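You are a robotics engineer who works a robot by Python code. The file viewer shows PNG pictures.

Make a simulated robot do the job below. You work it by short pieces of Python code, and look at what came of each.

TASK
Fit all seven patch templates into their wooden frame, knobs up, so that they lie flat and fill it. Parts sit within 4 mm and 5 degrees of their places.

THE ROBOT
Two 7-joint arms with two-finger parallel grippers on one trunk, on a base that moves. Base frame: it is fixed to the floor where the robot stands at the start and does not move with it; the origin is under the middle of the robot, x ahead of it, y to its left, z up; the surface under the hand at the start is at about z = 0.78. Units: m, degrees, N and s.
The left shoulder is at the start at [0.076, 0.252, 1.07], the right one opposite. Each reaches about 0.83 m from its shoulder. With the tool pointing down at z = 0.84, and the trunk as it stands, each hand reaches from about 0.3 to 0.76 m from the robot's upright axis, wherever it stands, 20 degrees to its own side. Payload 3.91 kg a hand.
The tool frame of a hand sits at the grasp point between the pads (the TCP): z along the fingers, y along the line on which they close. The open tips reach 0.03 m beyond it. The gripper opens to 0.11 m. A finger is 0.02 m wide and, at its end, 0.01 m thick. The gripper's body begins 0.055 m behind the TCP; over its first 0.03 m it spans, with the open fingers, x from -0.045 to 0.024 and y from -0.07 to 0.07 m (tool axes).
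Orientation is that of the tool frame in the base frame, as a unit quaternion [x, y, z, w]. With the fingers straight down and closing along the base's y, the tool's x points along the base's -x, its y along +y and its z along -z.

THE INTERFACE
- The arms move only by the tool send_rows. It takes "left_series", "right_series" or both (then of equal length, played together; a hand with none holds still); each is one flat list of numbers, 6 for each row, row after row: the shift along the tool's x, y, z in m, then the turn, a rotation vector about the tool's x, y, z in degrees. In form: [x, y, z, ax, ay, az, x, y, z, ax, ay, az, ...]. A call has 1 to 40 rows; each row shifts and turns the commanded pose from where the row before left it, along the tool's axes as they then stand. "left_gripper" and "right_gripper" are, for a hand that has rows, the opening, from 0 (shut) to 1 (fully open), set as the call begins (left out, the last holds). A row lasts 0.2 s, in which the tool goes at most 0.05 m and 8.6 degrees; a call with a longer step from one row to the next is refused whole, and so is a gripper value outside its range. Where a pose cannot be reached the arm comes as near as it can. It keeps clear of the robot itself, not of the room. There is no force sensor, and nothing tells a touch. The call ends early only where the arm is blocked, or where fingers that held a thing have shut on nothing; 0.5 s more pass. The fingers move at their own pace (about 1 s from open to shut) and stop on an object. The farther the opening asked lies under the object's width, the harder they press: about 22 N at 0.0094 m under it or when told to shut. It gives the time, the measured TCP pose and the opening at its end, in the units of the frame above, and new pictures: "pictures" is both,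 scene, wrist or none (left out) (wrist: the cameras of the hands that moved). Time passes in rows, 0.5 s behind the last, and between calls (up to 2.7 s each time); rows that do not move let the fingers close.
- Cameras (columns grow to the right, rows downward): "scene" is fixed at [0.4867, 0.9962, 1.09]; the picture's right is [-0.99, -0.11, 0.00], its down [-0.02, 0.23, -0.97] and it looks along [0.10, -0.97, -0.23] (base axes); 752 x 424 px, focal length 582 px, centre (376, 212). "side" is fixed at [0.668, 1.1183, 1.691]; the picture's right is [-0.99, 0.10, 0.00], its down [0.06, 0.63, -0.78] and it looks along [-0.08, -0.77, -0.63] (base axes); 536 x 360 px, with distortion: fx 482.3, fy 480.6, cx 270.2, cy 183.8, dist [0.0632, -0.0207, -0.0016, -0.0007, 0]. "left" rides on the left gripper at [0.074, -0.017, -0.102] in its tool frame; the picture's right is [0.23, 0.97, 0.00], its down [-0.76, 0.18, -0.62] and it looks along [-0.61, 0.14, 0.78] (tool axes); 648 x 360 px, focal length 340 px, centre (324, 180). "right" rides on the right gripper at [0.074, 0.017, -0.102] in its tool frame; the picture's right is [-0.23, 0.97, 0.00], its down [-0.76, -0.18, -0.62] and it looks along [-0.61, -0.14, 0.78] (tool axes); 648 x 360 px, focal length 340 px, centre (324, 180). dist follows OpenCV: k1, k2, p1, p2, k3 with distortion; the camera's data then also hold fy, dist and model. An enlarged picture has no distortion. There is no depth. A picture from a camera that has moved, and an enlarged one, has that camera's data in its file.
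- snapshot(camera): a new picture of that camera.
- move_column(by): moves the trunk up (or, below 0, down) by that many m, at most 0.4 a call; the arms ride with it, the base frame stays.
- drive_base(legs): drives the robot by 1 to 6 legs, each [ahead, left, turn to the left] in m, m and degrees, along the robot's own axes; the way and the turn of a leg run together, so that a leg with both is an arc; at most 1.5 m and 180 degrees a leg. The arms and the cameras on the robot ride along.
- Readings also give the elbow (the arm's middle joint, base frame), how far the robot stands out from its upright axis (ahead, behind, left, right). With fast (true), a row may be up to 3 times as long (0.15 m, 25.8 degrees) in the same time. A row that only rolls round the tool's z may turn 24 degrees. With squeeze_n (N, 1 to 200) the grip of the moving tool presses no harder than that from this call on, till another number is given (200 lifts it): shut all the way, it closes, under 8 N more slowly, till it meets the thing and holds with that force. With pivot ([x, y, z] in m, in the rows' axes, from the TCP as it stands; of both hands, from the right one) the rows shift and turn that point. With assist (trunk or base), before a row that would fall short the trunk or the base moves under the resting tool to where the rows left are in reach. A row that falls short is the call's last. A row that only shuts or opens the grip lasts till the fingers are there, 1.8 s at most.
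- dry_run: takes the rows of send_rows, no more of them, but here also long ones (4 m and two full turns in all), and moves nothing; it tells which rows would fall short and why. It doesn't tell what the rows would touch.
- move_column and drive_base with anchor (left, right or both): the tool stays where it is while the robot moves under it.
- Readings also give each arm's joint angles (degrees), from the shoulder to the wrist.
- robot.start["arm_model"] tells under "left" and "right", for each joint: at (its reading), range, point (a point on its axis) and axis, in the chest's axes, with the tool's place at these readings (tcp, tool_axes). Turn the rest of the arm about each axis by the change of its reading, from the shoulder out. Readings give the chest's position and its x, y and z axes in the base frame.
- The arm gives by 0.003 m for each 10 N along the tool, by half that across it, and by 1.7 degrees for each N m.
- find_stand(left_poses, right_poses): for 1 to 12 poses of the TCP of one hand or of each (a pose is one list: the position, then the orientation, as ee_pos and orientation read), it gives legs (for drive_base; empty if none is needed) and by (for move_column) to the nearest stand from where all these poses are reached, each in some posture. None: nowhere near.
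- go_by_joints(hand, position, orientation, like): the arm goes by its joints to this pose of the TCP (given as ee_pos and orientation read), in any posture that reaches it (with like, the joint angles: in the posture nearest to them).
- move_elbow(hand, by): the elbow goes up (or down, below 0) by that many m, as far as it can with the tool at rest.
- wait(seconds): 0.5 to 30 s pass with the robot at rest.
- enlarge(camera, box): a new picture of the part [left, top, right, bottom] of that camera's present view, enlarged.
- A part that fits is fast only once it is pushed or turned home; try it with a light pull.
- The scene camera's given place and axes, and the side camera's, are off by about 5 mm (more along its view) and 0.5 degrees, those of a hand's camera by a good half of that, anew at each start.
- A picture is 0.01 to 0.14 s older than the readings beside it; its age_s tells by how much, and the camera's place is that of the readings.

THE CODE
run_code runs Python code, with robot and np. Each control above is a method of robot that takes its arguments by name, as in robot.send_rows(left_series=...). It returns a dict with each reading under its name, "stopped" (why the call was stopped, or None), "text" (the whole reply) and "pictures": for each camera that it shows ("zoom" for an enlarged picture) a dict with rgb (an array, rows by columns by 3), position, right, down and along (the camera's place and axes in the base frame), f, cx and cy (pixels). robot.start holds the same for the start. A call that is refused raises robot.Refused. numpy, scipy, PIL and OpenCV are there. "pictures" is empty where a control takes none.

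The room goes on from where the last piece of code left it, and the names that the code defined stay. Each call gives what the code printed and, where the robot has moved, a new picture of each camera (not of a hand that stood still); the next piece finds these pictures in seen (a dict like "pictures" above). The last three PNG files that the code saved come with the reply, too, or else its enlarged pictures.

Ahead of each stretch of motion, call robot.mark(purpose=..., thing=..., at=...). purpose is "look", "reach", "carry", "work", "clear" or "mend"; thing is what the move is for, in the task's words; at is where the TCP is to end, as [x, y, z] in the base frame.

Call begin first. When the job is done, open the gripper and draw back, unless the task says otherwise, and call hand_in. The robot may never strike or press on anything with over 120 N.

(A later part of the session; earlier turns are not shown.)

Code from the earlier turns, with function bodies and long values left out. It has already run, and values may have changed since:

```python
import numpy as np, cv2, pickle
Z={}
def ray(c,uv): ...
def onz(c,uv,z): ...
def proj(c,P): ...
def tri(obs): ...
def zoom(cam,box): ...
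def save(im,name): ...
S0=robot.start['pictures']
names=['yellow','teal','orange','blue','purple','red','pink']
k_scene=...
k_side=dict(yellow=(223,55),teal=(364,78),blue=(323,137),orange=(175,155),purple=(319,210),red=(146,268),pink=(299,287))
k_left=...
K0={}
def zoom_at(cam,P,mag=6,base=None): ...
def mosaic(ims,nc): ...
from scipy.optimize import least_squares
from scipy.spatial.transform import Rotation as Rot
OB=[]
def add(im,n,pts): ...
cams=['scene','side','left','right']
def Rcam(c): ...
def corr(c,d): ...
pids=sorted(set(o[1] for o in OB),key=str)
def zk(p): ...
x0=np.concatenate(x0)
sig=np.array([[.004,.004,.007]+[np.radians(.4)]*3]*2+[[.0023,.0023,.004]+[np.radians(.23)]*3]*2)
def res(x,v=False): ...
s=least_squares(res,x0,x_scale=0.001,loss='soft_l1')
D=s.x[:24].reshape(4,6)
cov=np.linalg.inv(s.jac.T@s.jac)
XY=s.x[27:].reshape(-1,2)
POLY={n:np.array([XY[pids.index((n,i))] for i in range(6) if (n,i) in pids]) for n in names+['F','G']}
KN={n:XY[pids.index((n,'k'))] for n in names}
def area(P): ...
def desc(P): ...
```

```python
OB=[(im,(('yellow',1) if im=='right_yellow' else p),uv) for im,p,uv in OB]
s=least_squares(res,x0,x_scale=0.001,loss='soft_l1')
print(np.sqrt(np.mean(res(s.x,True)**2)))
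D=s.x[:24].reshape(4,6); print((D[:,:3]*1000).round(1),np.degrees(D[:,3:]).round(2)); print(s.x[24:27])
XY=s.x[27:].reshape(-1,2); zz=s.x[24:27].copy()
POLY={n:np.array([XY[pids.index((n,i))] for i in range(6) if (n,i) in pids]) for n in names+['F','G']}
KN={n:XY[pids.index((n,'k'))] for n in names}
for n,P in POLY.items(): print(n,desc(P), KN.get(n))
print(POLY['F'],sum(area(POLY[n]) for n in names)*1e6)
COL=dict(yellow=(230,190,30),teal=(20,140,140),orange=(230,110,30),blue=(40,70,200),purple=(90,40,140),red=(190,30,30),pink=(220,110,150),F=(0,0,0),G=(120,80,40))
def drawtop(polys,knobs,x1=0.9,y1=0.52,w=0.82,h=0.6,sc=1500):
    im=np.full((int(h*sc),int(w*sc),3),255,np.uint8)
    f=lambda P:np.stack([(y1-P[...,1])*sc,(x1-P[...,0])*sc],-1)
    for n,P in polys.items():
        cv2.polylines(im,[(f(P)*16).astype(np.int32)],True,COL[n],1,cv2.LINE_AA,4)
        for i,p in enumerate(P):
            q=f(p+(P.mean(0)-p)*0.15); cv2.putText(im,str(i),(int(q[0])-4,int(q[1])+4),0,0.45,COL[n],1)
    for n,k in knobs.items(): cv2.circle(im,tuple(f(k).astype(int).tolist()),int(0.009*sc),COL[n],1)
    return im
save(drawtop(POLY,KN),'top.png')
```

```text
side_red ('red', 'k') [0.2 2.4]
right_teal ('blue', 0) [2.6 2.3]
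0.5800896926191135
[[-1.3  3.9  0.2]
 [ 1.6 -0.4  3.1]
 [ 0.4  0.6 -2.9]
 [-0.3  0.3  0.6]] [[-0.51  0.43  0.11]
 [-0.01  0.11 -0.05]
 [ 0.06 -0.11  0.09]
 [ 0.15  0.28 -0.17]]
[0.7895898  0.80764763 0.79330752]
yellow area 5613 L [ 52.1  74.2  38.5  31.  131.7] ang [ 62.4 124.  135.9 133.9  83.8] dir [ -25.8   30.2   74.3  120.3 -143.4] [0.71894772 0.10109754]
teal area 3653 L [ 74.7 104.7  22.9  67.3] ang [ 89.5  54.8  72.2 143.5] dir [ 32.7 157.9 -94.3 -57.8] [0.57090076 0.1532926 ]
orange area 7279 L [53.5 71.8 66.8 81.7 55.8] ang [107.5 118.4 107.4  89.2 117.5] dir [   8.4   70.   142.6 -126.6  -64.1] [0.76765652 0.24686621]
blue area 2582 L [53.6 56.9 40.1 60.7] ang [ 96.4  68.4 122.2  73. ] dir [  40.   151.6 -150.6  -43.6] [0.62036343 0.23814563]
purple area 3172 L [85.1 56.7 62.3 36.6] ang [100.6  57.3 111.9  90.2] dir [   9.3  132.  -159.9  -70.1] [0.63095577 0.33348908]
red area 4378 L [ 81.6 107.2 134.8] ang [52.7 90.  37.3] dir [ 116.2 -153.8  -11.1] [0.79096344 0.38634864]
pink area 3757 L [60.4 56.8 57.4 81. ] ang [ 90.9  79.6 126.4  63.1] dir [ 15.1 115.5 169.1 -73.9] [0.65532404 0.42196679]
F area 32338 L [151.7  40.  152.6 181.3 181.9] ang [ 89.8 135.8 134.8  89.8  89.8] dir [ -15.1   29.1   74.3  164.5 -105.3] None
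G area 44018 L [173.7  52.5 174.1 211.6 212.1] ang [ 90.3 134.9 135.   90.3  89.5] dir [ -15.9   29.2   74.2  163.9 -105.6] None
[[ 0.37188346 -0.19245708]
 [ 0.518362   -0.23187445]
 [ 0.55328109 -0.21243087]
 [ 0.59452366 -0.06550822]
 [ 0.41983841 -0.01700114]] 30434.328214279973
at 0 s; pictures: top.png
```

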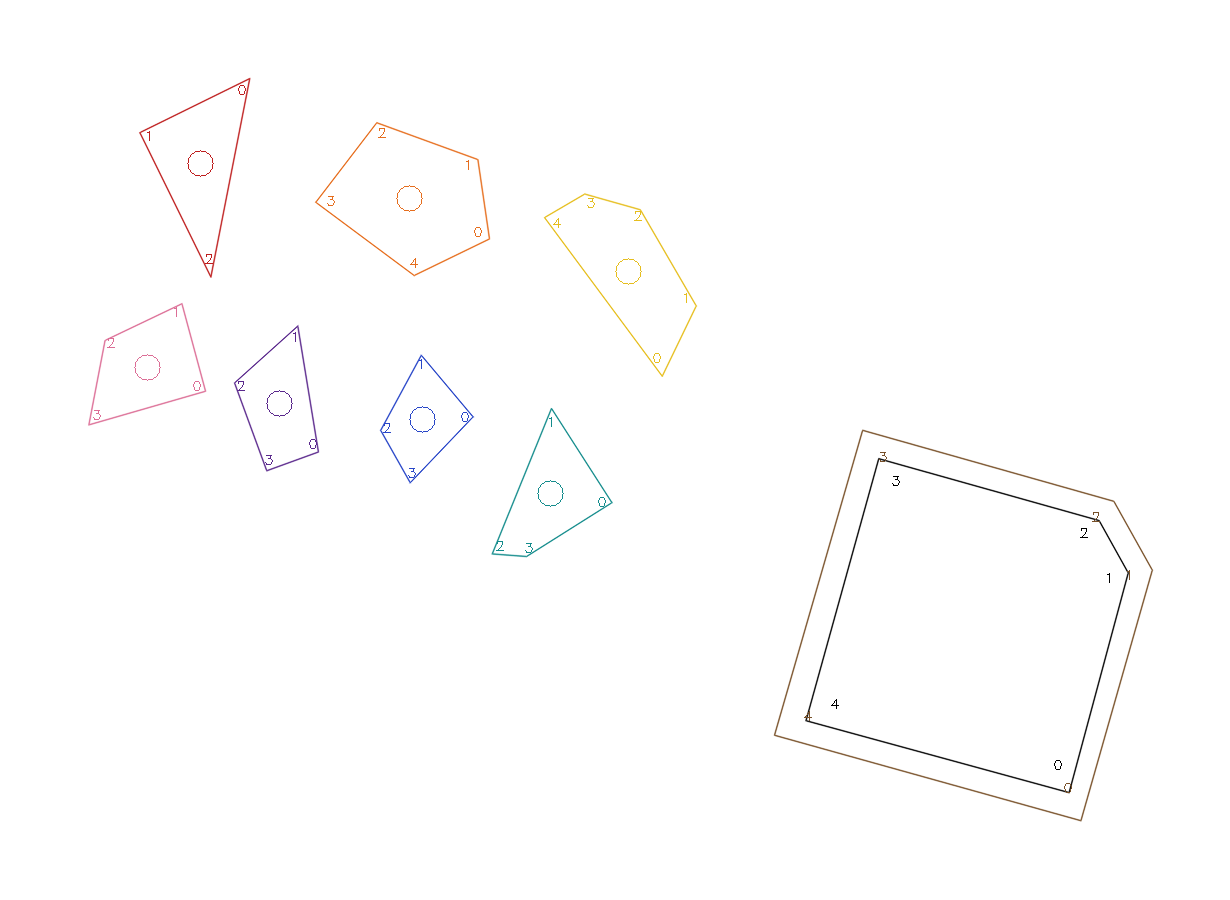

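```python
from scipy.ndimage import map_coordinates, gaussian_filter, gaussian_filter1d
DC={c:D[i].copy() for i,c in enumerate(cams)}
def R2(a): a=np.radians(a); return np.array([[np.cos(a),-np.sin(a)],[np.sin(a),np.cos(a)]])
def samp(img,uv):
    return np.stack([map_coordinates(img[...,k],[uv[...,1],uv[...,0]],order=1,mode='nearest') for k in range(3)],-1)
HUE=dict(yellow=(47,10,0.55),teal=(183,14,0.45),orange=(22,10,0.58),blue=(226,16,0.45),purple=(268,20,0.33),red=(358,11,0.52),pink=(334,16,0.25))
def iscol(rgb,n):
    sh=rgb.shape[:-1]
    hsv=cv2.cvtColor((rgb.reshape(-1,1,3)/255).astype(np.float32),cv2.COLOR_RGB2HSV).reshape(*sh,3)
    h,dh,sm=HUE[n]
    return (np.abs((hsv[...,0]-h+180)%360-180)<dh)&(hsv[...,1]>sm)
RB=0.0006
def sil_line(c,P,i,zt,th):
    a,b=P[i],P[(i+1)%len(P)]; e=(b-a)/np.linalg.norm(b-a); nn=np.array([e[1],-e[0]])
    dh=(c['position'][:2]-a)@nn; dz=c['position'][2]-zt; L=np.hypot(dh,dz)
    zc=zt-RB if dh<0 else zt-th+RB
    off=nn*(-RB+RB*dz/L); z=zc-RB*dh/L
    return np.array([[*(a+off),z],[*(b+off),z]]),nn
def meas_piece(c,n,P,zt,th,W=10,step=0.002,mar=0.004,bgmin=70):
    img=c['rgb'].astype(float); h,w=img.shape[:2]; out=[]
    for i in range(len(P)):
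        AB,nn=sil_line(c,P,i,zt,th); L=np.linalg.norm(AB[1]-AB[0])
        t=np.arange(mar,L-mar,step)/L; X=AB[0]+t[:,None]*(AB[1]-AB[0])
        uv=proj(c,X); ab=proj(c,AB); d=ab[1]-ab[0]; d/=np.linalg.norm(d); m=np.array([d[1],-d[0]])
        if (proj(c,AB[0]+[*nn*0.001,0])-ab[0])@m<0: m=-m
        ss=np.arange(-W-5,W+5.01,0.5); pts=[]
        for p in uv:
            q=p+ss[:,None]*m
            if q.min()<1 or q[:,0].max()>w-2 or q[:,1].max()>h-2: continue
            col=samp(img,q); ic=iscol(col,n)
            if not ic[:6].all() or ic[-6:].any(): continue
            j=np.where(ic)[0].max()
            if j<8 or j>len(ss)-9: continue
            ci=col[j-7:j-4].mean(0); co=col[j+5:j+8].mean(0)
            if co.max()<bgmin or (co[1]>co[0]+3): continue
            ch=col-col.mean(1,keepdims=True)*0.7; v=(co-co.mean()*0.7)-(ci-ci.mean()*0.7)
            pr=ch@v; g=np.gradient(gaussian_filter1d(pr,1.0))[j-6:j+7].clip(0)**2
            pts.append(p+m*(g@ss[j-6:j+7])/g.sum())
        if len(pts)>=3: out.append((i,np.array(pts)))
    return out
def line_res(c,AB,pts):
    ab=proj(c,AB); d=ab[1]-ab[0]; d/=np.linalg.norm(d)
    return (pts-ab[0])@np.array([d[1],-d[0]])
EO=[]
for k in Z:
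    cam=k.split('_')[0]; n=k.split('_')[1]
    if n in names:
        c=corr(Z[k],DC[cam])
        for i,pts in meas_piece(c,n,POLY[n],zz[0],0.006): EO.append((k,n,i,pts))
print(len(EO),sum(len(e[3]) for e in EO))
def res2(x,v=False):
    D=x[:24].reshape(4,6); zz=x[24:27]; XY=x[27:-1].reshape(-1,2); th=x[-1]
    C={k:corr(Z[k],D[cams.index(k.split('_')[0])]) for k in Z}
    PP={n:XY[IDX[n]] for n in names}
    r=[]
    for im,p,uv in OB:
        e=proj(C[im],[*XY[pids.index(p)],zz[zk(p)]])-uv
        r.append(e/(1.0 if zk(p) else 10))
    for k,n,i,pts in EO:
        e=line_res(C[k],sil_line(C[k],PP[n],i,zz[0],th)[0],pts)
        if v and (abs(e.mean())>0.7 or e.std()>0.6): print(k,i,len(e),e.mean().round(2),e.std().round(2))
        r.append(e/1.0)
    return np.concatenate(r+[(D/sig).ravel()])
IDX={n:[pids.index((n,i)) for i in range(6) if (n,i) in pids] for n in names+['F','G']}
s2=least_squares(res2,np.r_[s.x,0.006],x_scale=0.001,loss='soft_l1')
print(np.sqrt(np.mean(res2(s2.x,True)**2)))
D=s2.x[:24].reshape(4,6); print((D[:,:3]*1000).round(1),np.degrees(D[:,3:]).round(2)); print(s2.x[24:27],s2.x[-1])
XY=s2.x[27:-1].reshape(-1,2); zz=s2.x[24:27].copy(); TH=s2.x[-1]
DC={c:D[i].copy() for i,c in enumerate(cams)}
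POLY={n:XY[IDX[n]] for n in IDX}; KN={n:XY[pids.index((n,'k'))] for n in names}
def centroid(P):
    Q=np.roll(P,-1,0); cr=P[:,0]*Q[:,1]-P[:,1]*Q[:,0]; return ((P+Q)*cr[:,None]).sum(0)/(3*cr.sum())
for n,P in POLY.items(): print(n,desc(P), KN.get(n), ((centroid(P)-KN[n])*1000).round(1) if n in KN else '')
```

```text
87 2238
scene_yellow 3 12 1.54 1.75
side_yellow 3 7 -0.72 1.19
scene_orange 2 24 0.64 2.09
side_blue 2 17 -1.45 0.21
scene_purple 1 5 0.58 2.09
scene_red 2 55 -0.21 1.15
side_pink 2 25 4.2 2.95
left_yellow 3 12 -2.5 2.16
left_blue 2 13 1.42 0.1
left_blue 3 18 2.88 0.27
left_red 0 7 0.9 0.13
left_red 1 50 0.78 0.37
left_red 2 52 2.21 1.91
left_pink 1 20 -1.92 0.09
right_yellow 0 17 0.01 0.61
0.9345181382151324
[[-0.8  4.9  0.9]
 [ 2.2 -0.8  1.1]
 [ 0.8  0.2 -2.5]
 [-0.4  1.   1.4]] [[-0.47  0.37  0.09]
 [ 0.01  0.05 -0.04]
 [ 0.13 -0.42 -0.04]
 [ 0.14 -0.12 -0.28]]
[0.78839105 0.80606816 0.79225636] 0.006172603222157642
yellow area 5640 L [ 52.9  73.8  33.8  35.2 134.2] ang [ 61.  125.8 134.9 142.5  75.7] dir [ -24.5   29.7   74.7  112.2 -143.5] [0.72020456 0.09784705] [ 0.1 -0.3]
teal area 3761 L [ 76.  106.6  23.3  67.9] ang [ 90.1  54.3  72.4 143.2] dir [ 32.1 157.8 -94.6 -57.8] [0.57166448 0.14985101] [-0.1  0.1]
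orange area 7334 L [53.3 72.  67.1 82.6 56. ] ang [107.6 118.7 107.7  88.7 117.3] dir [   8.4   69.7  142.  -126.7  -64. ] [0.76885905 0.24428853] [ 0.3 -0.3]
blue area 2600 L [54.1 56.3 41.3 60.6] ang [ 97.2  67.8 123.3  71.7] dir [  39.8  152.  -151.3  -42.9] [0.62105314 0.23570297] [ 0.6 -0.5]
purple area 3243 L [86.  57.2 63.1 37.2] ang [100.7  57.3 112.2  89.9] dir [   9.3  132.1 -160.1  -70. ] [0.63160235 0.3312677 ] [-0. -0.]
red area 4449 L [ 81.3 109.4 136.3] ang [53.4 90.  36.6] dir [ 116.  -154.   -10.7] [0.79213696 0.38416101] [0.5 0.5]
pink area 3729 L [59.7 57.2 56.8 81.6] ang [ 91.2  79.4 127.2  62.3] dir [ 15.  115.6 168.5 -73.8] [0.65595995 0.4199435 ] [-0.5  0.1]
F area 32532 L [152.2  40.1 152.8 181.9 182.6] ang [ 89.9 135.7 134.7  90.1  89.5] dir [ -15.2   29.1   74.4  164.3 -105.2] None 
G area 44301 L [174.3  52.7 174.3 212.2 212.9] ang [ 90.5 134.8 134.9  90.6  89.2] dir [ -16.    29.2   74.3  163.7 -105.5] None
at 0 s; pictures: none, as the robot has not moved
```

```python
def graze(c,P,i,zt):
    a,b=P[i],P[(i+1)%len(P)]; e=(b-a)/np.linalg.norm(b-a); nn=np.array([e[1],-e[0]])
    v=c['position']-[*((a+b)/2),zt]; return (v[:2]@nn)/np.linalg.norm(v)
EOall=EO
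for k,n,i,pts in EO:
    g=graze(Z[k],POLY[n],i,zz[0])
    if -0.02<g<0.35: print(k,i,round(g,2),end='; ')
EO=[e for e in EOall if not (0.0<graze(Z[e[0]],POLY[e[1]],e[2],zz[0])<0.3)]
s2=least_squares(res2,s2.x,x_scale=0.001,loss='soft_l1')
print(); print(np.sqrt(np.mean(res2(s2.x,True)**2)))
D=s2.x[:24].reshape(4,6); print((D[:,:3]*1000).round(1),np.degrees(D[:,3:]).round(2)); print(s2.x[24:27],s2.x[-1])
XY=s2.x[27:-1].reshape(-1,2); zz=s2.x[24:27].copy(); TH=s2.x[-1]
DC={c:D[i].copy() for i,c in enumerate(cams)}
POLY={n:XY[IDX[n]] for n in IDX}; KN={n:XY[pids.index((n,'k'))] for n in names}
for n,P in POLY.items(): print(n,desc(P), KN.get(n), ((centroid(P)-KN[n])*1000).round(1) if n in KN else '')
# table edge
for uv in [(378,0),(595,155),(470,260)]: print(onz(corr(S0['left'],DC['left']),uv,0.779))
for uv in [(441,423),(584,161)]: print(onz(corr(S0['scene'],DC['scene']),uv,0.779))
Z['side_legs']=zoom('side',[280,160,536,360]); Z['scene_legs']=zoom('scene',[400,200,752,424]); Z['side_shelf']=zoom('side',[0,0,300,200])
```

```text
scene_yellow 3 0.07; side_yellow 3 0.21; side_red 0 0.15; scene_pink 1 0.1; side_pink 1 0.25; left_teal 1 0.02; left_blue 2 0.27; left_blue 3 0.27; left_purple 0 -0.01; left_purple 2 0.02; left_red 1 0.1; left_red 2 0.29; left_pink 0 0.07; right_blue 0 0.06; 
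scene_orange 2 24 0.57 2.09
scene_purple 1 5 0.87 2.11
scene_red 2 55 0.1 1.16
side_pink 2 25 4.7 2.96
0.704624725675287
[[-0.8  4.3 -0.6]
 [ 2.9  0.2  0.8]
 [-0.6  0.2 -2.7]
 [ 0.4  0.7  0.4]] [[-0.49  0.37  0.09]
 [ 0.05  0.02 -0.05]
 [ 0.07 -0.23 -0.01]
 [ 0.07 -0.22 -0.3 ]]
[0.78849268 0.80634263 0.79229207] 0.005849711807043573
yellow area 5764 L [ 53.5  73.9  39.5  31.4 134. ] ang [ 61.  126.  134.9 135.   83.2] dir [ -24.5   29.6   74.7  119.7 -143.5] [0.72032392 0.09827695] [ 0.4 -0. ]
teal area 3798 L [ 76.6 106.9  23.6  67.8] ang [ 90.1  54.2  72.5 143.2] dir [ 32.  157.8 -94.7 -57.9] [0.57166262 0.15022425] [ 0.1 -0.1]
orange area 7383 L [53.5 72.1 67.4 82.9 56.2] ang [107.4 118.9 107.6  88.7 117.3] dir [   8.5   69.6  142.  -126.7  -64. ] [0.76904607 0.24481912] [ 0.3 -0.2]
blue area 2684 L [55.  57.7 41.3 61.5] ang [ 96.8  68.  122.4  72.8] dir [  39.9  151.8 -150.6  -43.4] [0.62119361 0.23604245] [ 0.2 -0.4]
purple area 3291 L [86.6 57.8 63.3 37.5] ang [100.6  57.3 112.1  90. ] dir [   9.4  132.1 -159.9  -70. ] [0.63169731 0.33163285] [0.1 0.1]
red area 4581 L [ 82.9 110.6 138.1] ang [53.2 89.9 36.9] dir [ 116.  -153.9  -10.8] [0.7923157  0.38478789] [0.4 0.3]
pink area 3834 L [61.1 57.1 58.3 82.1] ang [ 91.2  79.3 127.2  62.3] dir [ 15.  115.7 168.5 -73.8] [0.65608836 0.42042382] [0.1 0.2]
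F area 32649 L [152.4  40.2 153.4 182.1 182.7] ang [ 89.9 135.8 134.7  89.9  89.7] dir [ -15.1   29.1   74.4  164.5 -105.2] None 
G area 44463 L [174.5  52.9 175.  212.6 213.1] ang [ 90.5 134.9 134.8  90.5  89.4] dir [ -16.    29.2   74.3  163.9 -105.5] None 
[0.42625101 0.34499122 0.779     ]
[0.55149422 0.72976083 0.779     ]
[0.82062376 0.66767036 0.779     ]
[0.4756983  0.53098074 0.779     ]
[-0.03572007 -1.09301826  0.779     ]
at 0 s; pictures: 036_zoom.png, 037_zoom.png, 038_zoom.png
```

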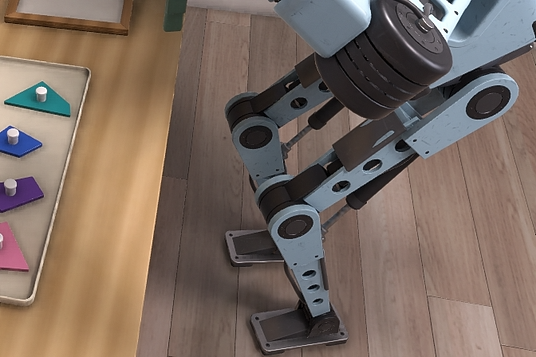

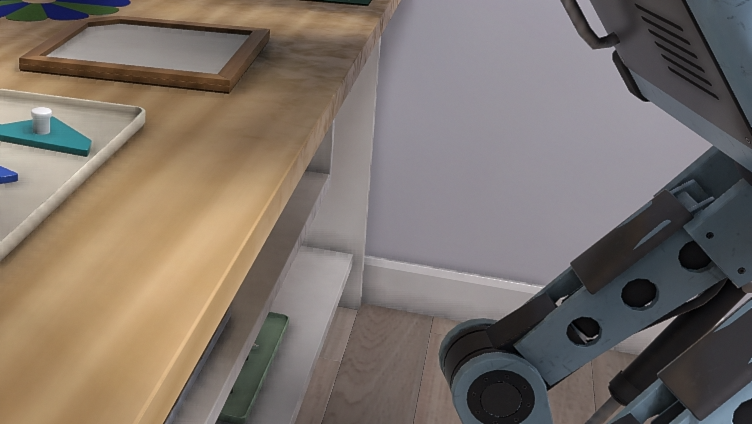

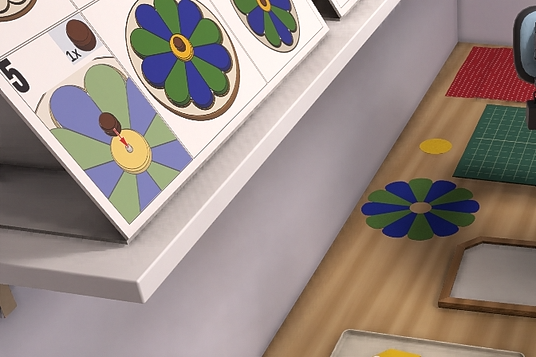

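```python
CEN={n:centroid(POLY[n]) for n in names}
LOC={n:POLY[n]-CEN[n] for n in names}
# frame model: square of side A with a cut corner B
def fpoly(A,B): h=A/2; return np.array([[-h,-h],[h-B,-h],[h,-h+B],[h,h],[-h,h]])
def offs(P,w):
    E=np.roll(P,-1,0)-P; E/=np.linalg.norm(E,axis=1)[:,None]; N=np.stack([E[:,1],-E[:,0]],1); M=np.roll(N,1,0)
    return P+w*(N+M)/(1+(N*M).sum(1))[:,None]
def tf(P,q): return P@R2(q[2]).T+np.asarray(q[:2])
sf=least_squares(lambda x:np.r_[(tf(fpoly(x[3],x[4]),x)-POLY['F']).ravel(),(tf(offs(fpoly(x[3],x[4]),x[5]),x)-POLY['G']).ravel()]*1000,[0.48,-0.13,-15.5,0.182,0.028,0.015])
print(sf.x,sf.fun.round(1))
FQ=sf.x[:3].copy(); FA,FB,FW=sf.x[3:]
walls=[('yellow',1,0),('yellow',2,1),('yellow',3,2),('teal',0,0),('teal',3,4),('red',1,4),('red',0,3),('pink',1,3),('purple',3,3),('purple',2,2),('blue',0,2)]
init={'yellow':(0.055,-0.05,-30),'teal':(-0.06,-0.06,-32),'red':(-0.063,0.054,64),'pink':(0.01,0.055,64.5),'purple':(0.068,0.05,-110),'blue':(0.06,0,50),'orange':(-0.02,-0.01,0)}
def edir(P,i): e=P[(i+1)%len(P)]-P[i]; return np.degrees(np.arctan2(e[1],e[0]))
def edist(P,i,X):
    e=P[(i+1)%len(P)]-P[i]; e=e/np.linalg.norm(e); return (X-P[i])@np.array([e[1],-e[0]])
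# orange by raster search
def rast(P):
    m=np.zeros((400,400),np.uint8); cv2.fillPoly(m,[((P*2000+200)*16).astype(np.int32)],1,shift=4); return m
def solve_layout(LOC,FP,init,pairs,free):
    def r(x):
        Q={n:x[3*i:3*i+3] for i,n in enumerate(free)}; W={n:tf(LOC[n],Q[n]) for n in free}; out=[]
        for n,i,j in walls: out+=list(-edist(FP,j,W[n][[i,(i+1)%len(W[n])]])-x[-2])
        for a,i,b,j in pairs: out+=list(edist(W[b],j,W[a][[i,(i+1)%len(W[a])]])-x[-1])
        return np.r_[np.array(out)*1000,(x-xi)*np.r_[[1,1,.001]*len(free),(1000 if not pairs else 1),1]]
    xi=np.r_[np.concatenate([init[n] for n in free]),0.001,0.001]
    so=least_squares(r,xi); return {n:so.x[3*i:3*i+3] for i,n in enumerate(free)},so
LAY,so=solve_layout(LOC,fpoly(FA,FB),init,[],[n for n in names if n!='orange'])
hole=rast(fpoly(FA,FB))
for n in LAY: hole&=1-rast(tf(LOC[n],LAY[n]))
ho=cv2.morphologyEx(hole,cv2.MORPH_OPEN,np.ones((25,25),np.uint8)); yy,xx=np.nonzero(ho); c0=(np.array([xx.mean(),yy.mean()])-200)/2000
sc=[((rast(tf(LOC['orange'],[*c0,a]))&(1-hole)).sum(),a) for a in range(-180,180,2)]; print(sorted(sc)[:8])
LAY['orange']=np.r_[c0,min(sc)[1]]
W={n:tf(LOC[n],LAY[n]) for n in names}; pairs=[]
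for a in names:
  for b in names:
    if a==b: continue
    for i in range(len(W[a])):
      for j in range(len(W[b])):
        ea=W[a][[i,(i+1)%len(W[a])]]; eb=W[b][[j,(j+1)%len(W[b])]]; La=np.linalg.norm(ea[1]-ea[0]); Lb=np.linalg.norm(eb[1]-eb[0])
        t=np.sort((ea-eb[0])@(eb[1]-eb[0])/Lb)
        if La<Lb and abs((edir(W[a],i)-edir(W[b],j))%360-180)<5 and np.abs(edist(W[b],j,ea)).max()<0.008 and min(t[1],Lb)-max(t[0],0)>0.01: pairs.append((a,i,b,j))
print(pairs)
LAY,so=solve_layout(LOC,fpoly(FA,FB),LAY,pairs,names); print(LAY,so.x[-2:],so.fun[:-23].round(2))
def place(n): return np.r_[tf(LAY[n][:2],FQ),LAY[n][2]+FQ[2]]
for n in names: print(n,CEN[n].round(4),place(n).round(4))
save(drawtop({**{n:tf(LOC[n],place(n)) for n in names},'F':tf(fpoly(FA,FB),FQ)},{n:place(n)[:2] for n in names},x1=0.62,y1=0.0,w=0.26,h=0.26,sc=3500),'lay.png')
```

```text
[ 4.83784426e-01 -1.31531062e-01 -1.56416217e+01  1.81869971e-01
  2.84693574e-02  1.52937978e-02] [-0.5  1.7  0.1  0.   0.1  0.2  0.2  0.2  0.6  0.5 -0.6 -1.   0.2 -0.2
  0.2  0.   0.1  0.1 -0.3 -1.7]
[(np.uint64(179), -62), (np.uint64(204), -64), (np.uint64(418), -60), (np.uint64(523), -66), (np.uint64(759), -58), (np.uint64(964), -68), (np.uint64(1130), -56), (np.uint64(1296), -70)]
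[('yellow', 0, 'teal', 1), ('teal', 2, 'red', 2), ('orange', 1, 'yellow', 4), ('orange', 0, 'teal', 1), ('orange', 2, 'purple', 0), ('orange', 4, 'red', 2), ('blue', 2, 'orange', 2), ('blue', 1, 'purple', 1), ('pink', 3, 'orange', 3), ('pink', 0, 'purple', 0), ('pink', 2, 'red', 2)]
{'yellow': array([  0.03014042,  -0.06157848, -29.59610993]), 'teal': array([ -0.06277462,  -0.05807997, -32.01900055]), 'orange': array([-1.53004446e-02, -1.82165258e-03, -6.26926585e+01]), 'blue': array([ 6.27810802e-02, -9.40930326e-03,  5.01359817e+01]), 'purple': array([ 6.59723166e-02,  5.06116917e-02, -1.09998962e+02]), 'red': array([-6.22252421e-02,  5.30289178e-02,  6.38950562e+01]), 'pink': array([1.16428832e-02, 6.12856258e-02, 6.44046471e+01])} [0.00108587 0.00085205] [-0.07 -0.08 -0.02  0.05  0.02  0.06  0.    0.03 -0.    0.13  0.02 -0.04
  0.07 -0.09 -0.1   0.01 -0.01  0.01 -0.06  0.01  0.03  0.03  0.01  0.12
 -0.07  0.02 -0.05 -0.   -0.02 -0.01 -0.04 -0.13 -0.15  0.03 -0.06  0.12
  0.08 -0.09  0.02 -0.04  0.06  0.06  0.16 -0.02]
yellow [0.7208 0.0983] [  0.4962  -0.199  -45.2377]
teal [0.5717 0.1502] [  0.4077  -0.1705 -47.6606]
orange [0.7694 0.2446] [  0.4686  -0.1292 -78.3343]
blue [0.6214 0.2357] [ 0.5417 -0.1575 34.4944]
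purple [0.6318 0.3318] [ 5.610000e-01 -1.006000e-01 -1.256406e+02]
red [0.7927 0.3851] [ 0.4382 -0.0637 48.2534]
pink [0.6562 0.4207] [ 0.5115 -0.0757 48.763 ]
at 0 s; pictures: lay.png
```

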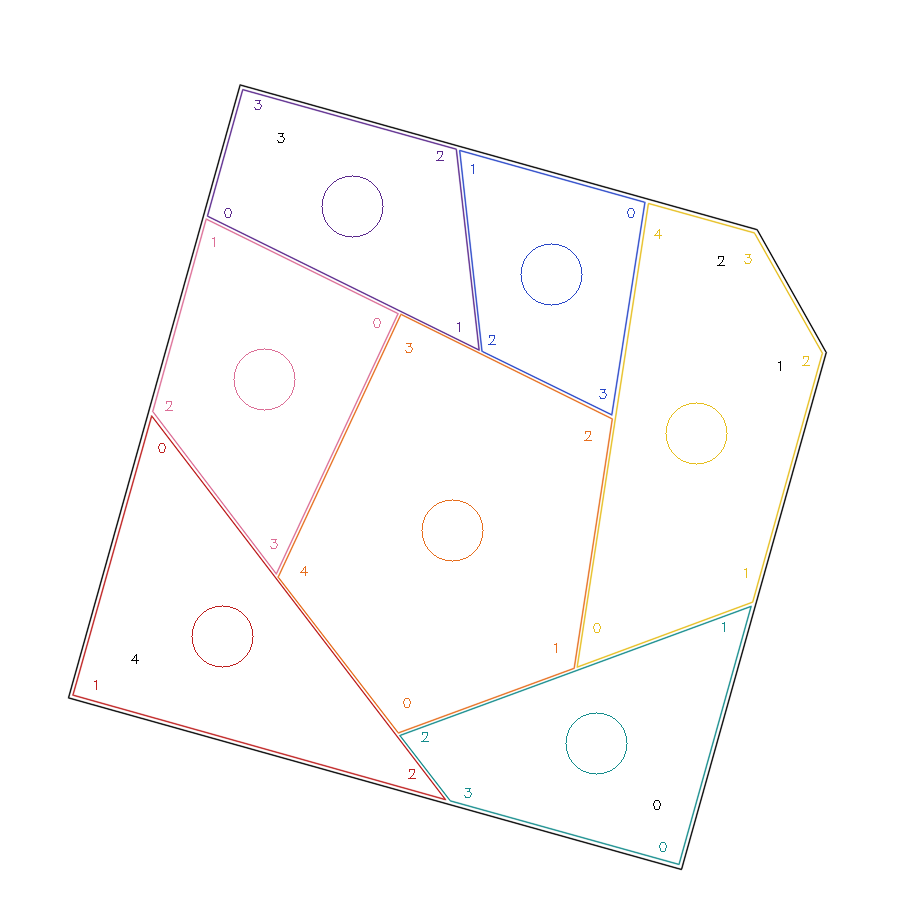

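```python
R0=np.diag([-1.,1,-1])
def Rz(a): return Rot.from_euler('z',a,degrees=True).as_matrix()
def Rtool(psi): return Rz(psi)@R0
def quat(psi): return Rot.from_matrix(Rtool(psi)).as_quat()
PSI=dict(yellow=-45,teal=-45,red=-90,orange=-10,blue=-65,pink=-70,purple=10)
poses=[]
for n in names:
    p=place(n); poses+=[(np.r_[CEN[n],0.822],PSI[n]),(np.r_[p[:2],0.825],PSI[n]+p[2])]
print(robot.find_stand(left_poses=[[*map(float,p),*map(float,quat(a))] for p,a in (poses[:6]+poses[8:])])['text'])
AM=robot.start['arm_model']
def fk(h,q):
    m=AM[h]; R=np.eye(3); t=np.zeros(3); pts=[]
    for j in range(7):
        p=np.array(m['point'][j]); a=np.array(m['axis'][j]); pts.append(R@p+t)
        Rj=Rot.from_rotvec(a/np.linalg.norm(a)*np.radians(q[j]-m['at'][j])).as_matrix()
        t=R@(p-Rj@p)+t; R=R@Rj
    return R@np.array(m['tcp'])+t,R@np.array(m['tool_axes']).T,pts
CH=np.array(robot.start['chest position']); CR=np.array(robot.start['chest axes']).T
def ik(h,stand,P,R,q0=None):
    B=Rz(stand[2]); Rc=B@CR; tc=B@CH+[stand[0],stand[1],0]; rg=np.array(AM[h]['range']); mid=rg.mean(1); hw=(rg[:,1]-rg[:,0])/2
    def r(q):
        p,Rr,_=fk(h,q); return np.r_[(Rc@p+tc-P)*1000,Rot.from_matrix(R.T@Rc@Rr).as_rotvec()*200,((q-mid)/hw)**3]
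    so=least_squares(r,np.clip(AM[h]['at'] if q0 is None else q0,rg[:,0]+1,rg[:,1]-1),bounds=(rg[:,0],rg[:,1]),max_nfev=80)
    return so.x,np.linalg.norm(so.fun[:6]),Rc@fk(h,so.x)[2][3]+tc
for st in [(0.08,0.11,-25)]:
    for P,a in poses:
        q,e,el=ik('left',st,P,Rtool(a)); print(P.round(2),round(a),q.round(0),round(e,2),el.round(2))
    for P,a in [((0.33,-0.43,1.0),60),((0.28,-0.40,1.02),55)]:
        q,e,el=ik('right',st,np.array(P),Rtool(a)); print(P,a,q.round(0),round(e,2),el.round(2))
```

```text
legs: [[0.075, 0.0, 0.0], [0.0, 0.0, -30.0]]
by: 0.0
[0.72 0.1  0.82] -45 [116.  41. -91.  85.  86. -85.  24.] 0.0 [0.58 0.37 1.04]
[ 0.5  -0.2   0.82] -90 [117.  -6. -94.  69.  87. -85.  10.] 0.0 [0.52 0.11 1.04]
[0.57 0.15 0.82] -45 [114.  57. -92. 123.  82. -85.  47.] 0.0 [0.55 0.46 1.04]
[ 0.41 -0.17  0.82] -93 [118.  -5. -96.  88.  87. -84.  26.] 0.0 [0.53 0.11 1.05]
[0.77 0.24 0.82] -10 [112.  57. -86.  82.  85. -85.  40.] 0.0 [0.55 0.46 1.04]
[ 0.47 -0.13  0.82] -88 [119.   5. -97.  92.  87. -83.  24.] 0.0 [0.56 0.16 1.05]
[0.62 0.24 0.82] -65 [108.  70. -84. 119.  82. -86.   9.] 0.0 [0.51 0.52 1.04]
[ 0.54 -0.16  0.82] -31 [118.   2. -94.  74.  87. -85.  66.] 0.0 [0.55 0.15 1.04]
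[0.63 0.33 0.82] 10 [ 92.  84. -69. 118.  83. -84.  69.] 0.0 [0.45 0.58 1.05]
[ 0.56 -0.1   0.82] -116 [119.  13. -95.  85.  87. -84. -18.] 0.0 [0.57 0.21 1.05]
[0.79 0.39 0.82] -90 [108.  68. -80.  74.  86. -85. -59.] 0.0 [0.51 0.51 1.04]
[ 0.44 -0.06  0.82] -42 [120.  13. -98. 110.  86. -82.  80.] 0.0 [0.57 0.21 1.06]
[0.66 0.42 0.82] -70 [ 39.  96. -22. 109.  91. -74. -28.] 0.0 [0.42 0.6  1.1 ]
[ 0.51 -0.08  0.82] -21 [119.  16. -97.  99.  87. -83.  87.] 0.0 [0.58 0.22 1.05]
(0.33, -0.43, 1.0) 60 [ 121.   63.  -66.  126.  -84.  115. -172.] 138.35 [ 0.08 -0.48  1.08]
(0.28, -0.4, 1.02) 55 [ 122.   68.  -62.  132.  -75.  115. -172.] 104.78 [ 0.05 -0.48  1.09]
at 0 s; pictures: scene, side
```

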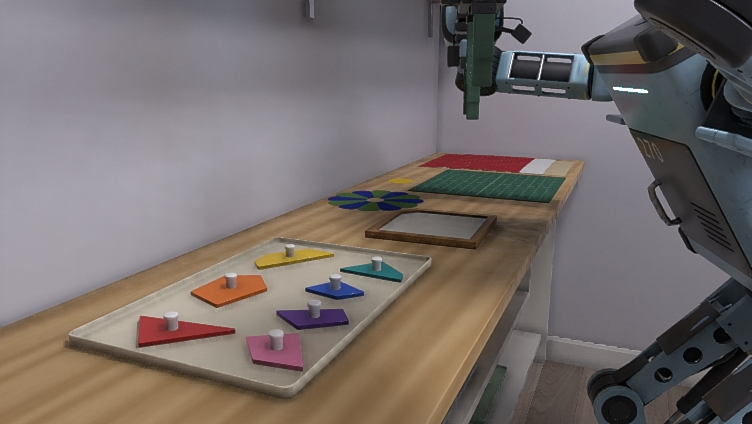

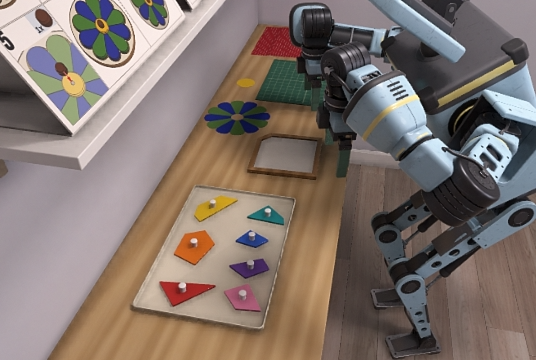

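```python
CMD={h:[np.array(robot.start[h+'_ee_pos']),Rtool(0)] for h in ['left','right']}
def rows_from(h,seq):
    p,R=CMD[h]; out=[]
    for p2,Rn in seq:
        out+=[*(R.T@(p2-p)),*Rot.from_matrix(R.T@Rn).as_rotvec(degrees=True)]; p,R=p2,Rn
    return [float(x) for x in out]
def path(h,wps,Rend=None,v=0.04,w=7.5,n=None,rad=0.04,rot=(0,1)):
    p0,Ra=CMD[h]; Rend=Ra if Rend is None else Rend
    P=[p0]+[np.array(x,float) for x in wps]; pts=[P[0]]
    for i in range(1,len(P)-1):
        a=P[i-1]-P[i]; b=P[i+1]-P[i]; la,lb=np.linalg.norm(a),np.linalg.norm(b)
        A=P[i]+a/la*min(rad,la*0.5); B=P[i]+b/lb*min(rad,lb*0.5)
        pts+=[(1-t)**2*A+2*t*(1-t)*P[i]+t*t*B for t in np.linspace(0,1,15)]
    pts=np.array(pts+[P[-1]]); sl=np.r_[0,np.cumsum(np.linalg.norm(np.diff(pts,axis=0),axis=1))]; L=sl[-1]
    rv=Rot.from_matrix(Rend@Ra.T).as_rotvec(); ang=np.degrees(np.linalg.norm(rv))
    N=n or 2
    while True:
        k=np.arange(N)+0.5; sp=np.minimum(1,np.minimum(k,N-k)/2.5); u=np.cumsum(sp)/sp.sum()
        ur=np.clip((u-rot[0])/(rot[1]-rot[0]),0,1)
        if np.diff(np.r_[0,u]).max()*L<=v and np.diff(np.r_[0,ur]).max()*ang<=w: break
        N+=1
    return [(np.array([np.interp(a*L,sl,pts[:,j]) for j in range(3)]),Rot.from_rotvec(rv*b).as_matrix()@Ra) for a,b in zip(u,ur)]
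def yaw_of(R): M=R@R0; return np.degrees(np.arctan2(M[1,0]-M[0,1],M[0,0]+M[1,1]))
LAST=robot.start
def report(r):
    global LAST; LAST=r
    R=Rot.from_quat(r['left_orientation']).as_matrix()
    print('t',r['clock'],'stop',r['stopped'],'pos',r['left_ee_pos'],'err mm',((np.array(r['left_ee_pos'])-CMD['left'][0])*1000).round(1),'yaw',round(yaw_of(R),2),'rot err',Rot.from_matrix(R@CMD['left'][1].T).as_rotvec(degrees=True).round(2),'w',r['left_width'],'q',r['left_joint angles'],'elbow',r['left_elbow'],'chest',r['chest position'])
def send(seq,grip=None,**kw):
    if grip is not None: kw['left_gripper']=float(grip)
    r=robot.send_rows(left_series=rows_from('left',seq),**kw); CMD['left']=list(seq[-1]); report(r); return r
sl_=path('left',[(0.549,0.289,0.96)],Rtool(-20),n=10); sr_=path('right',[(0.42,-0.37,1.0)],n=10)
print(len(sl_),len(sr_))
d=robot.dry_run(left_series=rows_from('left',sl_),right_series=rows_from('right',sr_)); print(d['text'],d.keys())
```

```text
10 10
every row is in reach dict_keys(['stopped', 'text', 'every row is in reach', 'pictures'])
at 0 s; pictures: scene, side
```

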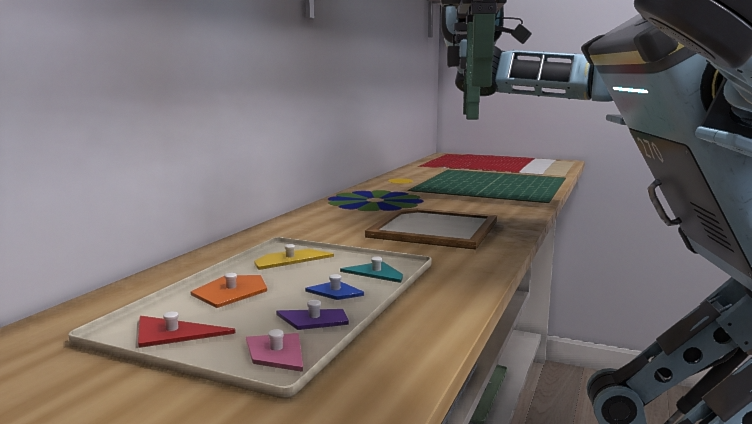

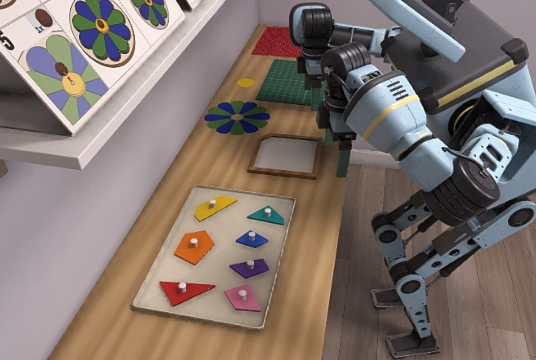

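```python
FW3=lambda P:np.c_[P,np.full(len(P),zz[2])]
for i,P in enumerate(FW3(POLY['F'])): Z[f'scene_fr{i}']=zoom_at('scene',P)
Z['side_fr']=zoom_at('side',[*FQ[:2],zz[2]])
robot.mark(purpose='reach',thing='yellow patch template',at=[0.721,0.098,0.822])
r=robot.send_rows(left_series=rows_from('left',sl_),right_series=rows_from('right',sr_),pictures='wrist')
CMD['left']=list(sl_[-1]); CMD['right']=list(sr_[-1]); report(r); print(r['text'])
```

```text
t 2.5 stop None pos [0.5496, 0.289, 0.9599] err mm [ 0.6  0.  -0.1] yaw -19.81 rot err [0.04 0.23 0.19] w 0.1099 q [130.6, 49.0, -89.3, 93.7, 96.5, -97.1, 25.4] elbow [0.3152, 0.4807, 1.1086] chest [0.0577, 0.0001, 1.0815]
clock: 2.5
left_ee_pos: [0.5496, 0.289, 0.9599]
left_orientation: [0.172, 0.985, 0.0, -0.002]
left_width: 0.1099
left_joint angles: [130.6, 49.0, -89.3, 93.7, 96.5, -97.1, 25.4]
left_elbow: [0.3152, 0.4807, 1.1086]
right_ee_pos: [0.4196, -0.3707, 1.0002]
right_orientation: [0.0, 1.0, 0.001, 0.0]
right_width: 0.1101
right_joint angles: [129.2, 73.2, -76.5, 117.9, -78.0, 107.1, -133.3]
right_elbow: [0.1962, -0.5613, 1.0939]
left joints allow a turn about the tool's z of: [190.0, -150.0]
right joints allow a turn about the tool's z of: [300.0, -40.0]
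trunk travel left (down, up): [-0.334, 0.181]
robot x, y, heading: [-0.0007, -0.0027, 0.1]
stands out: [0.602, 0.31, 0.552, 0.633]
chest position: [0.0577, 0.0001, 1.0815]
chest axes: [[0.8508, 0.0, -0.5256], [0.0, 1.0, 0.0], [0.5256, 0.0, 0.8508]]
at 2 s; pictures: scene, right, left, side, 046_zoom.png, 047_zoom.png, 048_zoom.png
```

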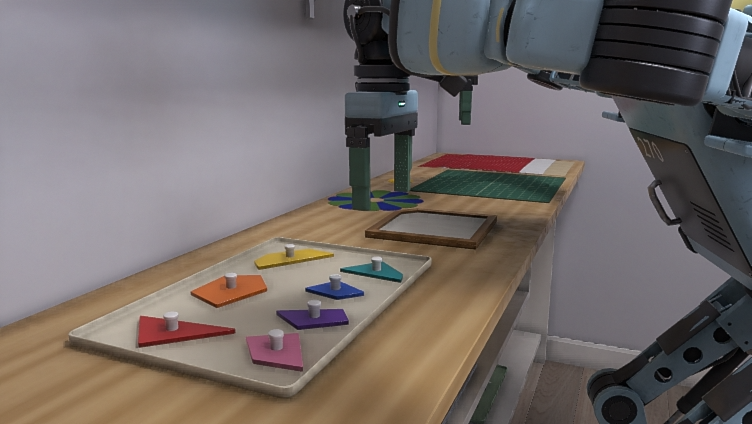

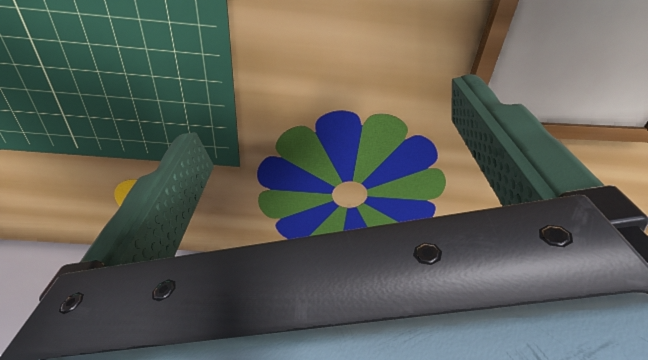

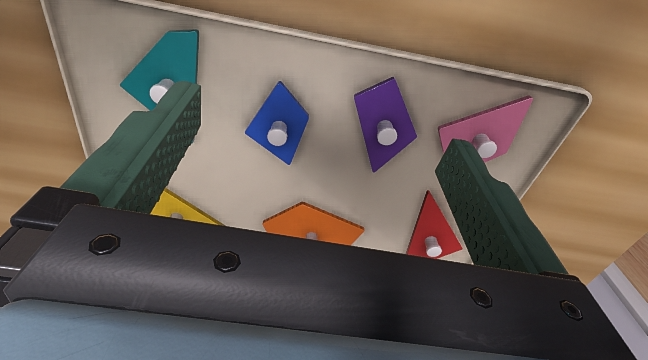

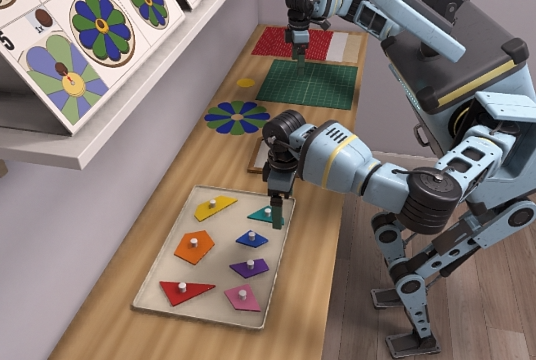

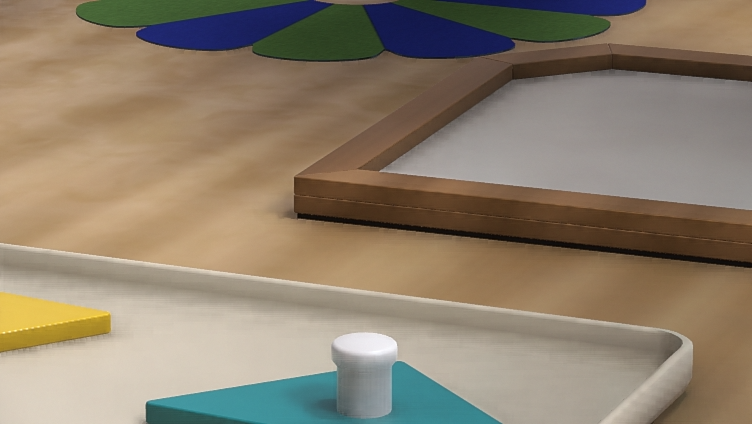

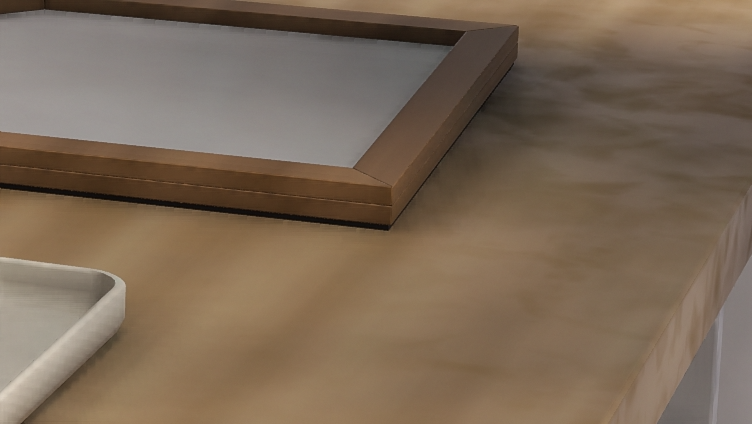

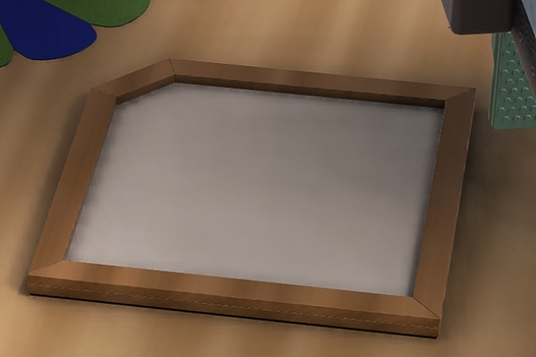

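```python
import time
def view(cam='left'):
    T=[[zoom(cam,[162*i,90*j,162*(i+1),90*(j+1)]) for i in range(4)] for j in range(3)]
    c=dict(T[0][0]); c['rgb']=np.concatenate([np.concatenate([t['rgb'] for t in row],1) for row in T],0)
    c['tcp']=np.array(LAST[cam+'_ee_pos']); c['quat']=np.array(LAST[cam+'_orientation']); c['width']=LAST[cam+'_width']
    return c
V={}
t0=time.time(); V['a']=view(); print(time.time()-t0, {k:v for k,v in V['a'].items() if k!='rgb'})
Z['scene_fing_a']=zoom('scene',[320,140,445,210])
r=robot.drive_base(legs=[[0.07,0.08,-25]]); LAST=r; print(r['text'])
V['b']=view()
save(cv2.resize(V['b']['rgb'],None,fx=0.6,fy=0.6,interpolation=cv2.INTER_AREA),'vb.png')
```

```text
4.622443914413452 {'position': array([0.4735, 0.2967, 1.0605]), 'right': array([ 1.147e-01,  9.934e-01, -6.000e-04]), 'down': array([ 0.7789, -0.0895,  0.6208]), 'along': array([ 0.6166, -0.0717, -0.784 ]), 'f': 1359.5, 'cx': 1296.0, 'cy': 720.0, 'age_s': 0.039, 'tcp': array([0.5496, 0.289 , 0.9599]), 'quat': array([ 0.172,  0.985,  0.   , -0.002]), 'width': 0.1099}
clock: 4.4
left_ee_pos: [0.7035, 0.0904, 0.9594]
left_orientation: [0.381, 0.925, 0.001, -0.002]
left_width: 0.1099
left_joint angles: [130.7, 49.0, -89.3, 93.7, 96.5, -97.1, 25.4]
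left_elbow: [0.5699, 0.3673, 1.1094]
right_ee_pos: [0.3066, -0.4506, 1.0012]
right_orientation: [0.217, 0.976, 0.0, 0.0]
right_width: 0.1101
right_joint angles: [129.2, 73.2, -76.5, 117.9, -78.0, 107.1, -133.3]
right_elbow: [0.0224, -0.533, 1.0926]
trunk travel left (down, up): [-0.334, 0.18]
robot x, y, heading: [0.0816, 0.0643, -24.9]
stands out: [0.602, 0.31, 0.552, 0.633]
chest position: [0.1364, 0.0373, 1.0812]
chest axes: [[0.7706, -0.3603, -0.5257], [0.4235, 0.9059, 0.0], [0.4763, -0.2226, 0.8506]]
at 4 s; pictures: scene, right, left, side, vb.png
```

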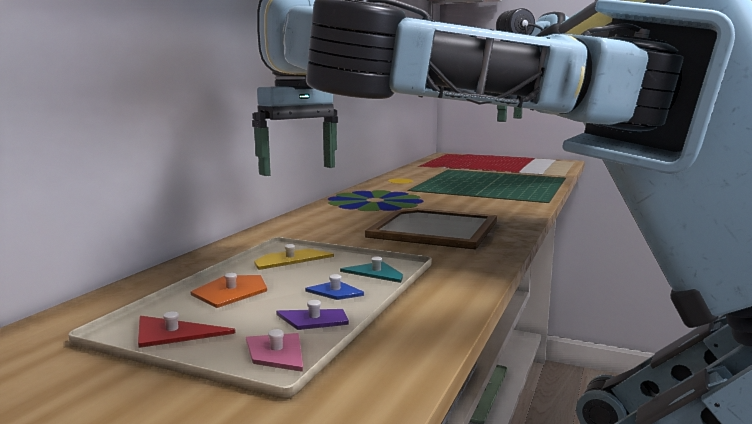

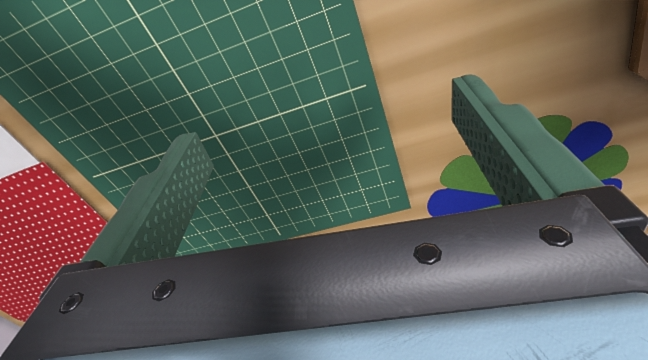

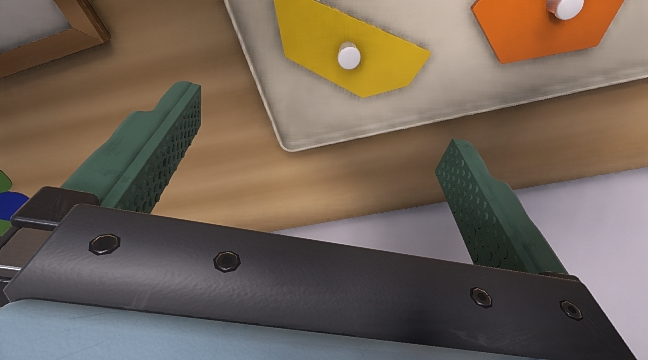

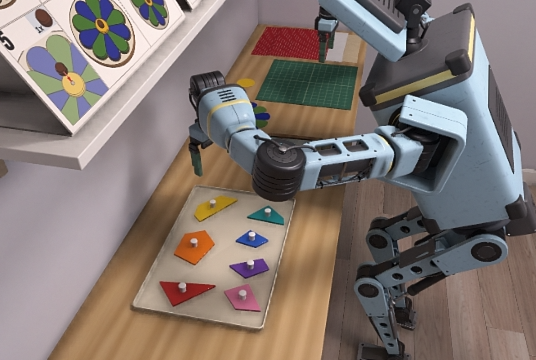

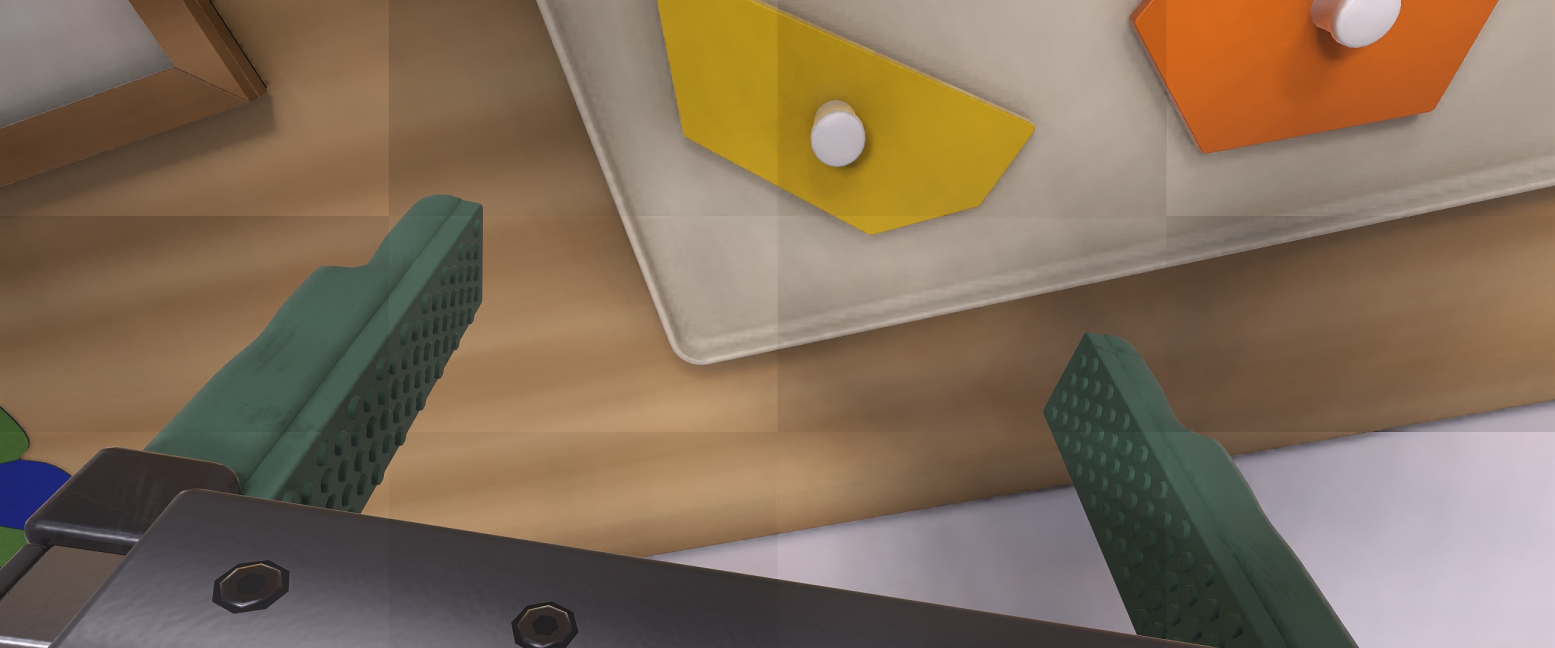

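```python
V['0']={**S0['left'],'tcp':np.array(robot.start['left_ee_pos']),'quat':np.array(robot.start['left_orientation'])}
for k,c in V.items():
    Rt=Rot.from_quat(c['quat']).as_matrix(); print(k,(Rt.T@(c['position']-c['tcp'])).round(4),(Rt.T@Rcam(c)).T.round(4).tolist())
def overlay(c,items,sc=0.6,name='ov.png',pts=None,crop=None):
    im=c['rgb'].copy()
    for P in items: cv2.polylines(im,[(proj(c,P)*16).astype(np.int32)],True,(0,255,0),1,cv2.LINE_AA,4)
    if pts is not None:
        for p in pts: cv2.circle(im,(int(round(p[0])),int(round(p[1]))),2,(255,0,255),-1)
    if crop: im=im[crop[1]:crop[3],crop[0]:crop[2]]
    im=cv2.resize(im,None,fx=sc,fy=sc,interpolation=cv2.INTER_AREA)
    if name: save(im,name)
    return im
def P3(P,z): return np.c_[P,np.full(len(P),z)]
EV=[]
for k in 'ab':
    c=corr(V[k],DC['left']); al=[]
    for n in names:
        for i,pts in meas_piece(c,n,POLY[n],zz[0],TH,W=25):
            e=line_res(c,sil_line(c,POLY[n],i,zz[0],TH)[0],pts)
            if not 0<graze(c,POLY[n],i,zz[0])<0.3: EV.append((k,n,i,pts)); al+=list(pts); print(k,n,i,len(e),e.mean().round(1),e.std().round(1))
    overlay(c,[P3(POLY[n],zz[0]) for n in names if (np.abs(proj(c,P3(POLY[n],zz[0])))<4000).all()],name=f'ov{k}.png',pts=al)
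Z['tipL']=zoom('left',[150,74,258,134]); Z['tipR']=zoom('left',[390,126,498,186]); save(mosaic([Z['tipL']['rgb'],Z['tipR']['rgb']],2),'tips.png')
```

```text
a [ 0.0746 -0.0186 -0.1003] [[0.2288, 0.9735, 0.0009], [-0.7607, 0.1793, -0.6239], [-0.6075, 0.1421, 0.7815]]
b [ 0.0736 -0.0183 -0.1022] [[0.2271, 0.9739, 0.0013], [-0.7602, 0.1781, -0.6248], [-0.6087, 0.1409, 0.7808]]
0 [ 0.0748 -0.0187 -0.1017] [[0.2265, 0.974, 0.0001], [-0.7622, 0.1774, -0.6226], [-0.6064, 0.1409, 0.7826]]
a yellow 4 30 -0.9 0.1
a teal 0 14 1.0 0.1
a teal 3 30 2.1 0.0
a orange 0 9 5.1 5.8
a orange 2 16 1.5 5.9
a orange 3 38 -1.0 0.0
a orange 4 25 0.9 0.1
a blue 0 22 1.1 0.0
a blue 1 25 -1.8 0.1
a blue 2 5 6.0 0.1
a purple 0 40 1.9 0.1
a purple 1 24 -0.7 0.1
a purple 2 28 -0.6 0.2
a purple 3 15 5.8 4.5
a red 0 11 2.1 6.5
a pink 2 25 -0.8 0.3
a pink 3 38 -0.1 1.2
b yellow 0 18 1.2 0.2
b yellow 1 33 1.7 0.1
b yellow 2 16 0.2 0.1
b yellow 3 12 -1.4 0.0
b orange 1 33 0.1 0.1
b orange 2 14 -3.3 0.1
at 4 s; pictures: ova.png, ovb.png, tips.png
```

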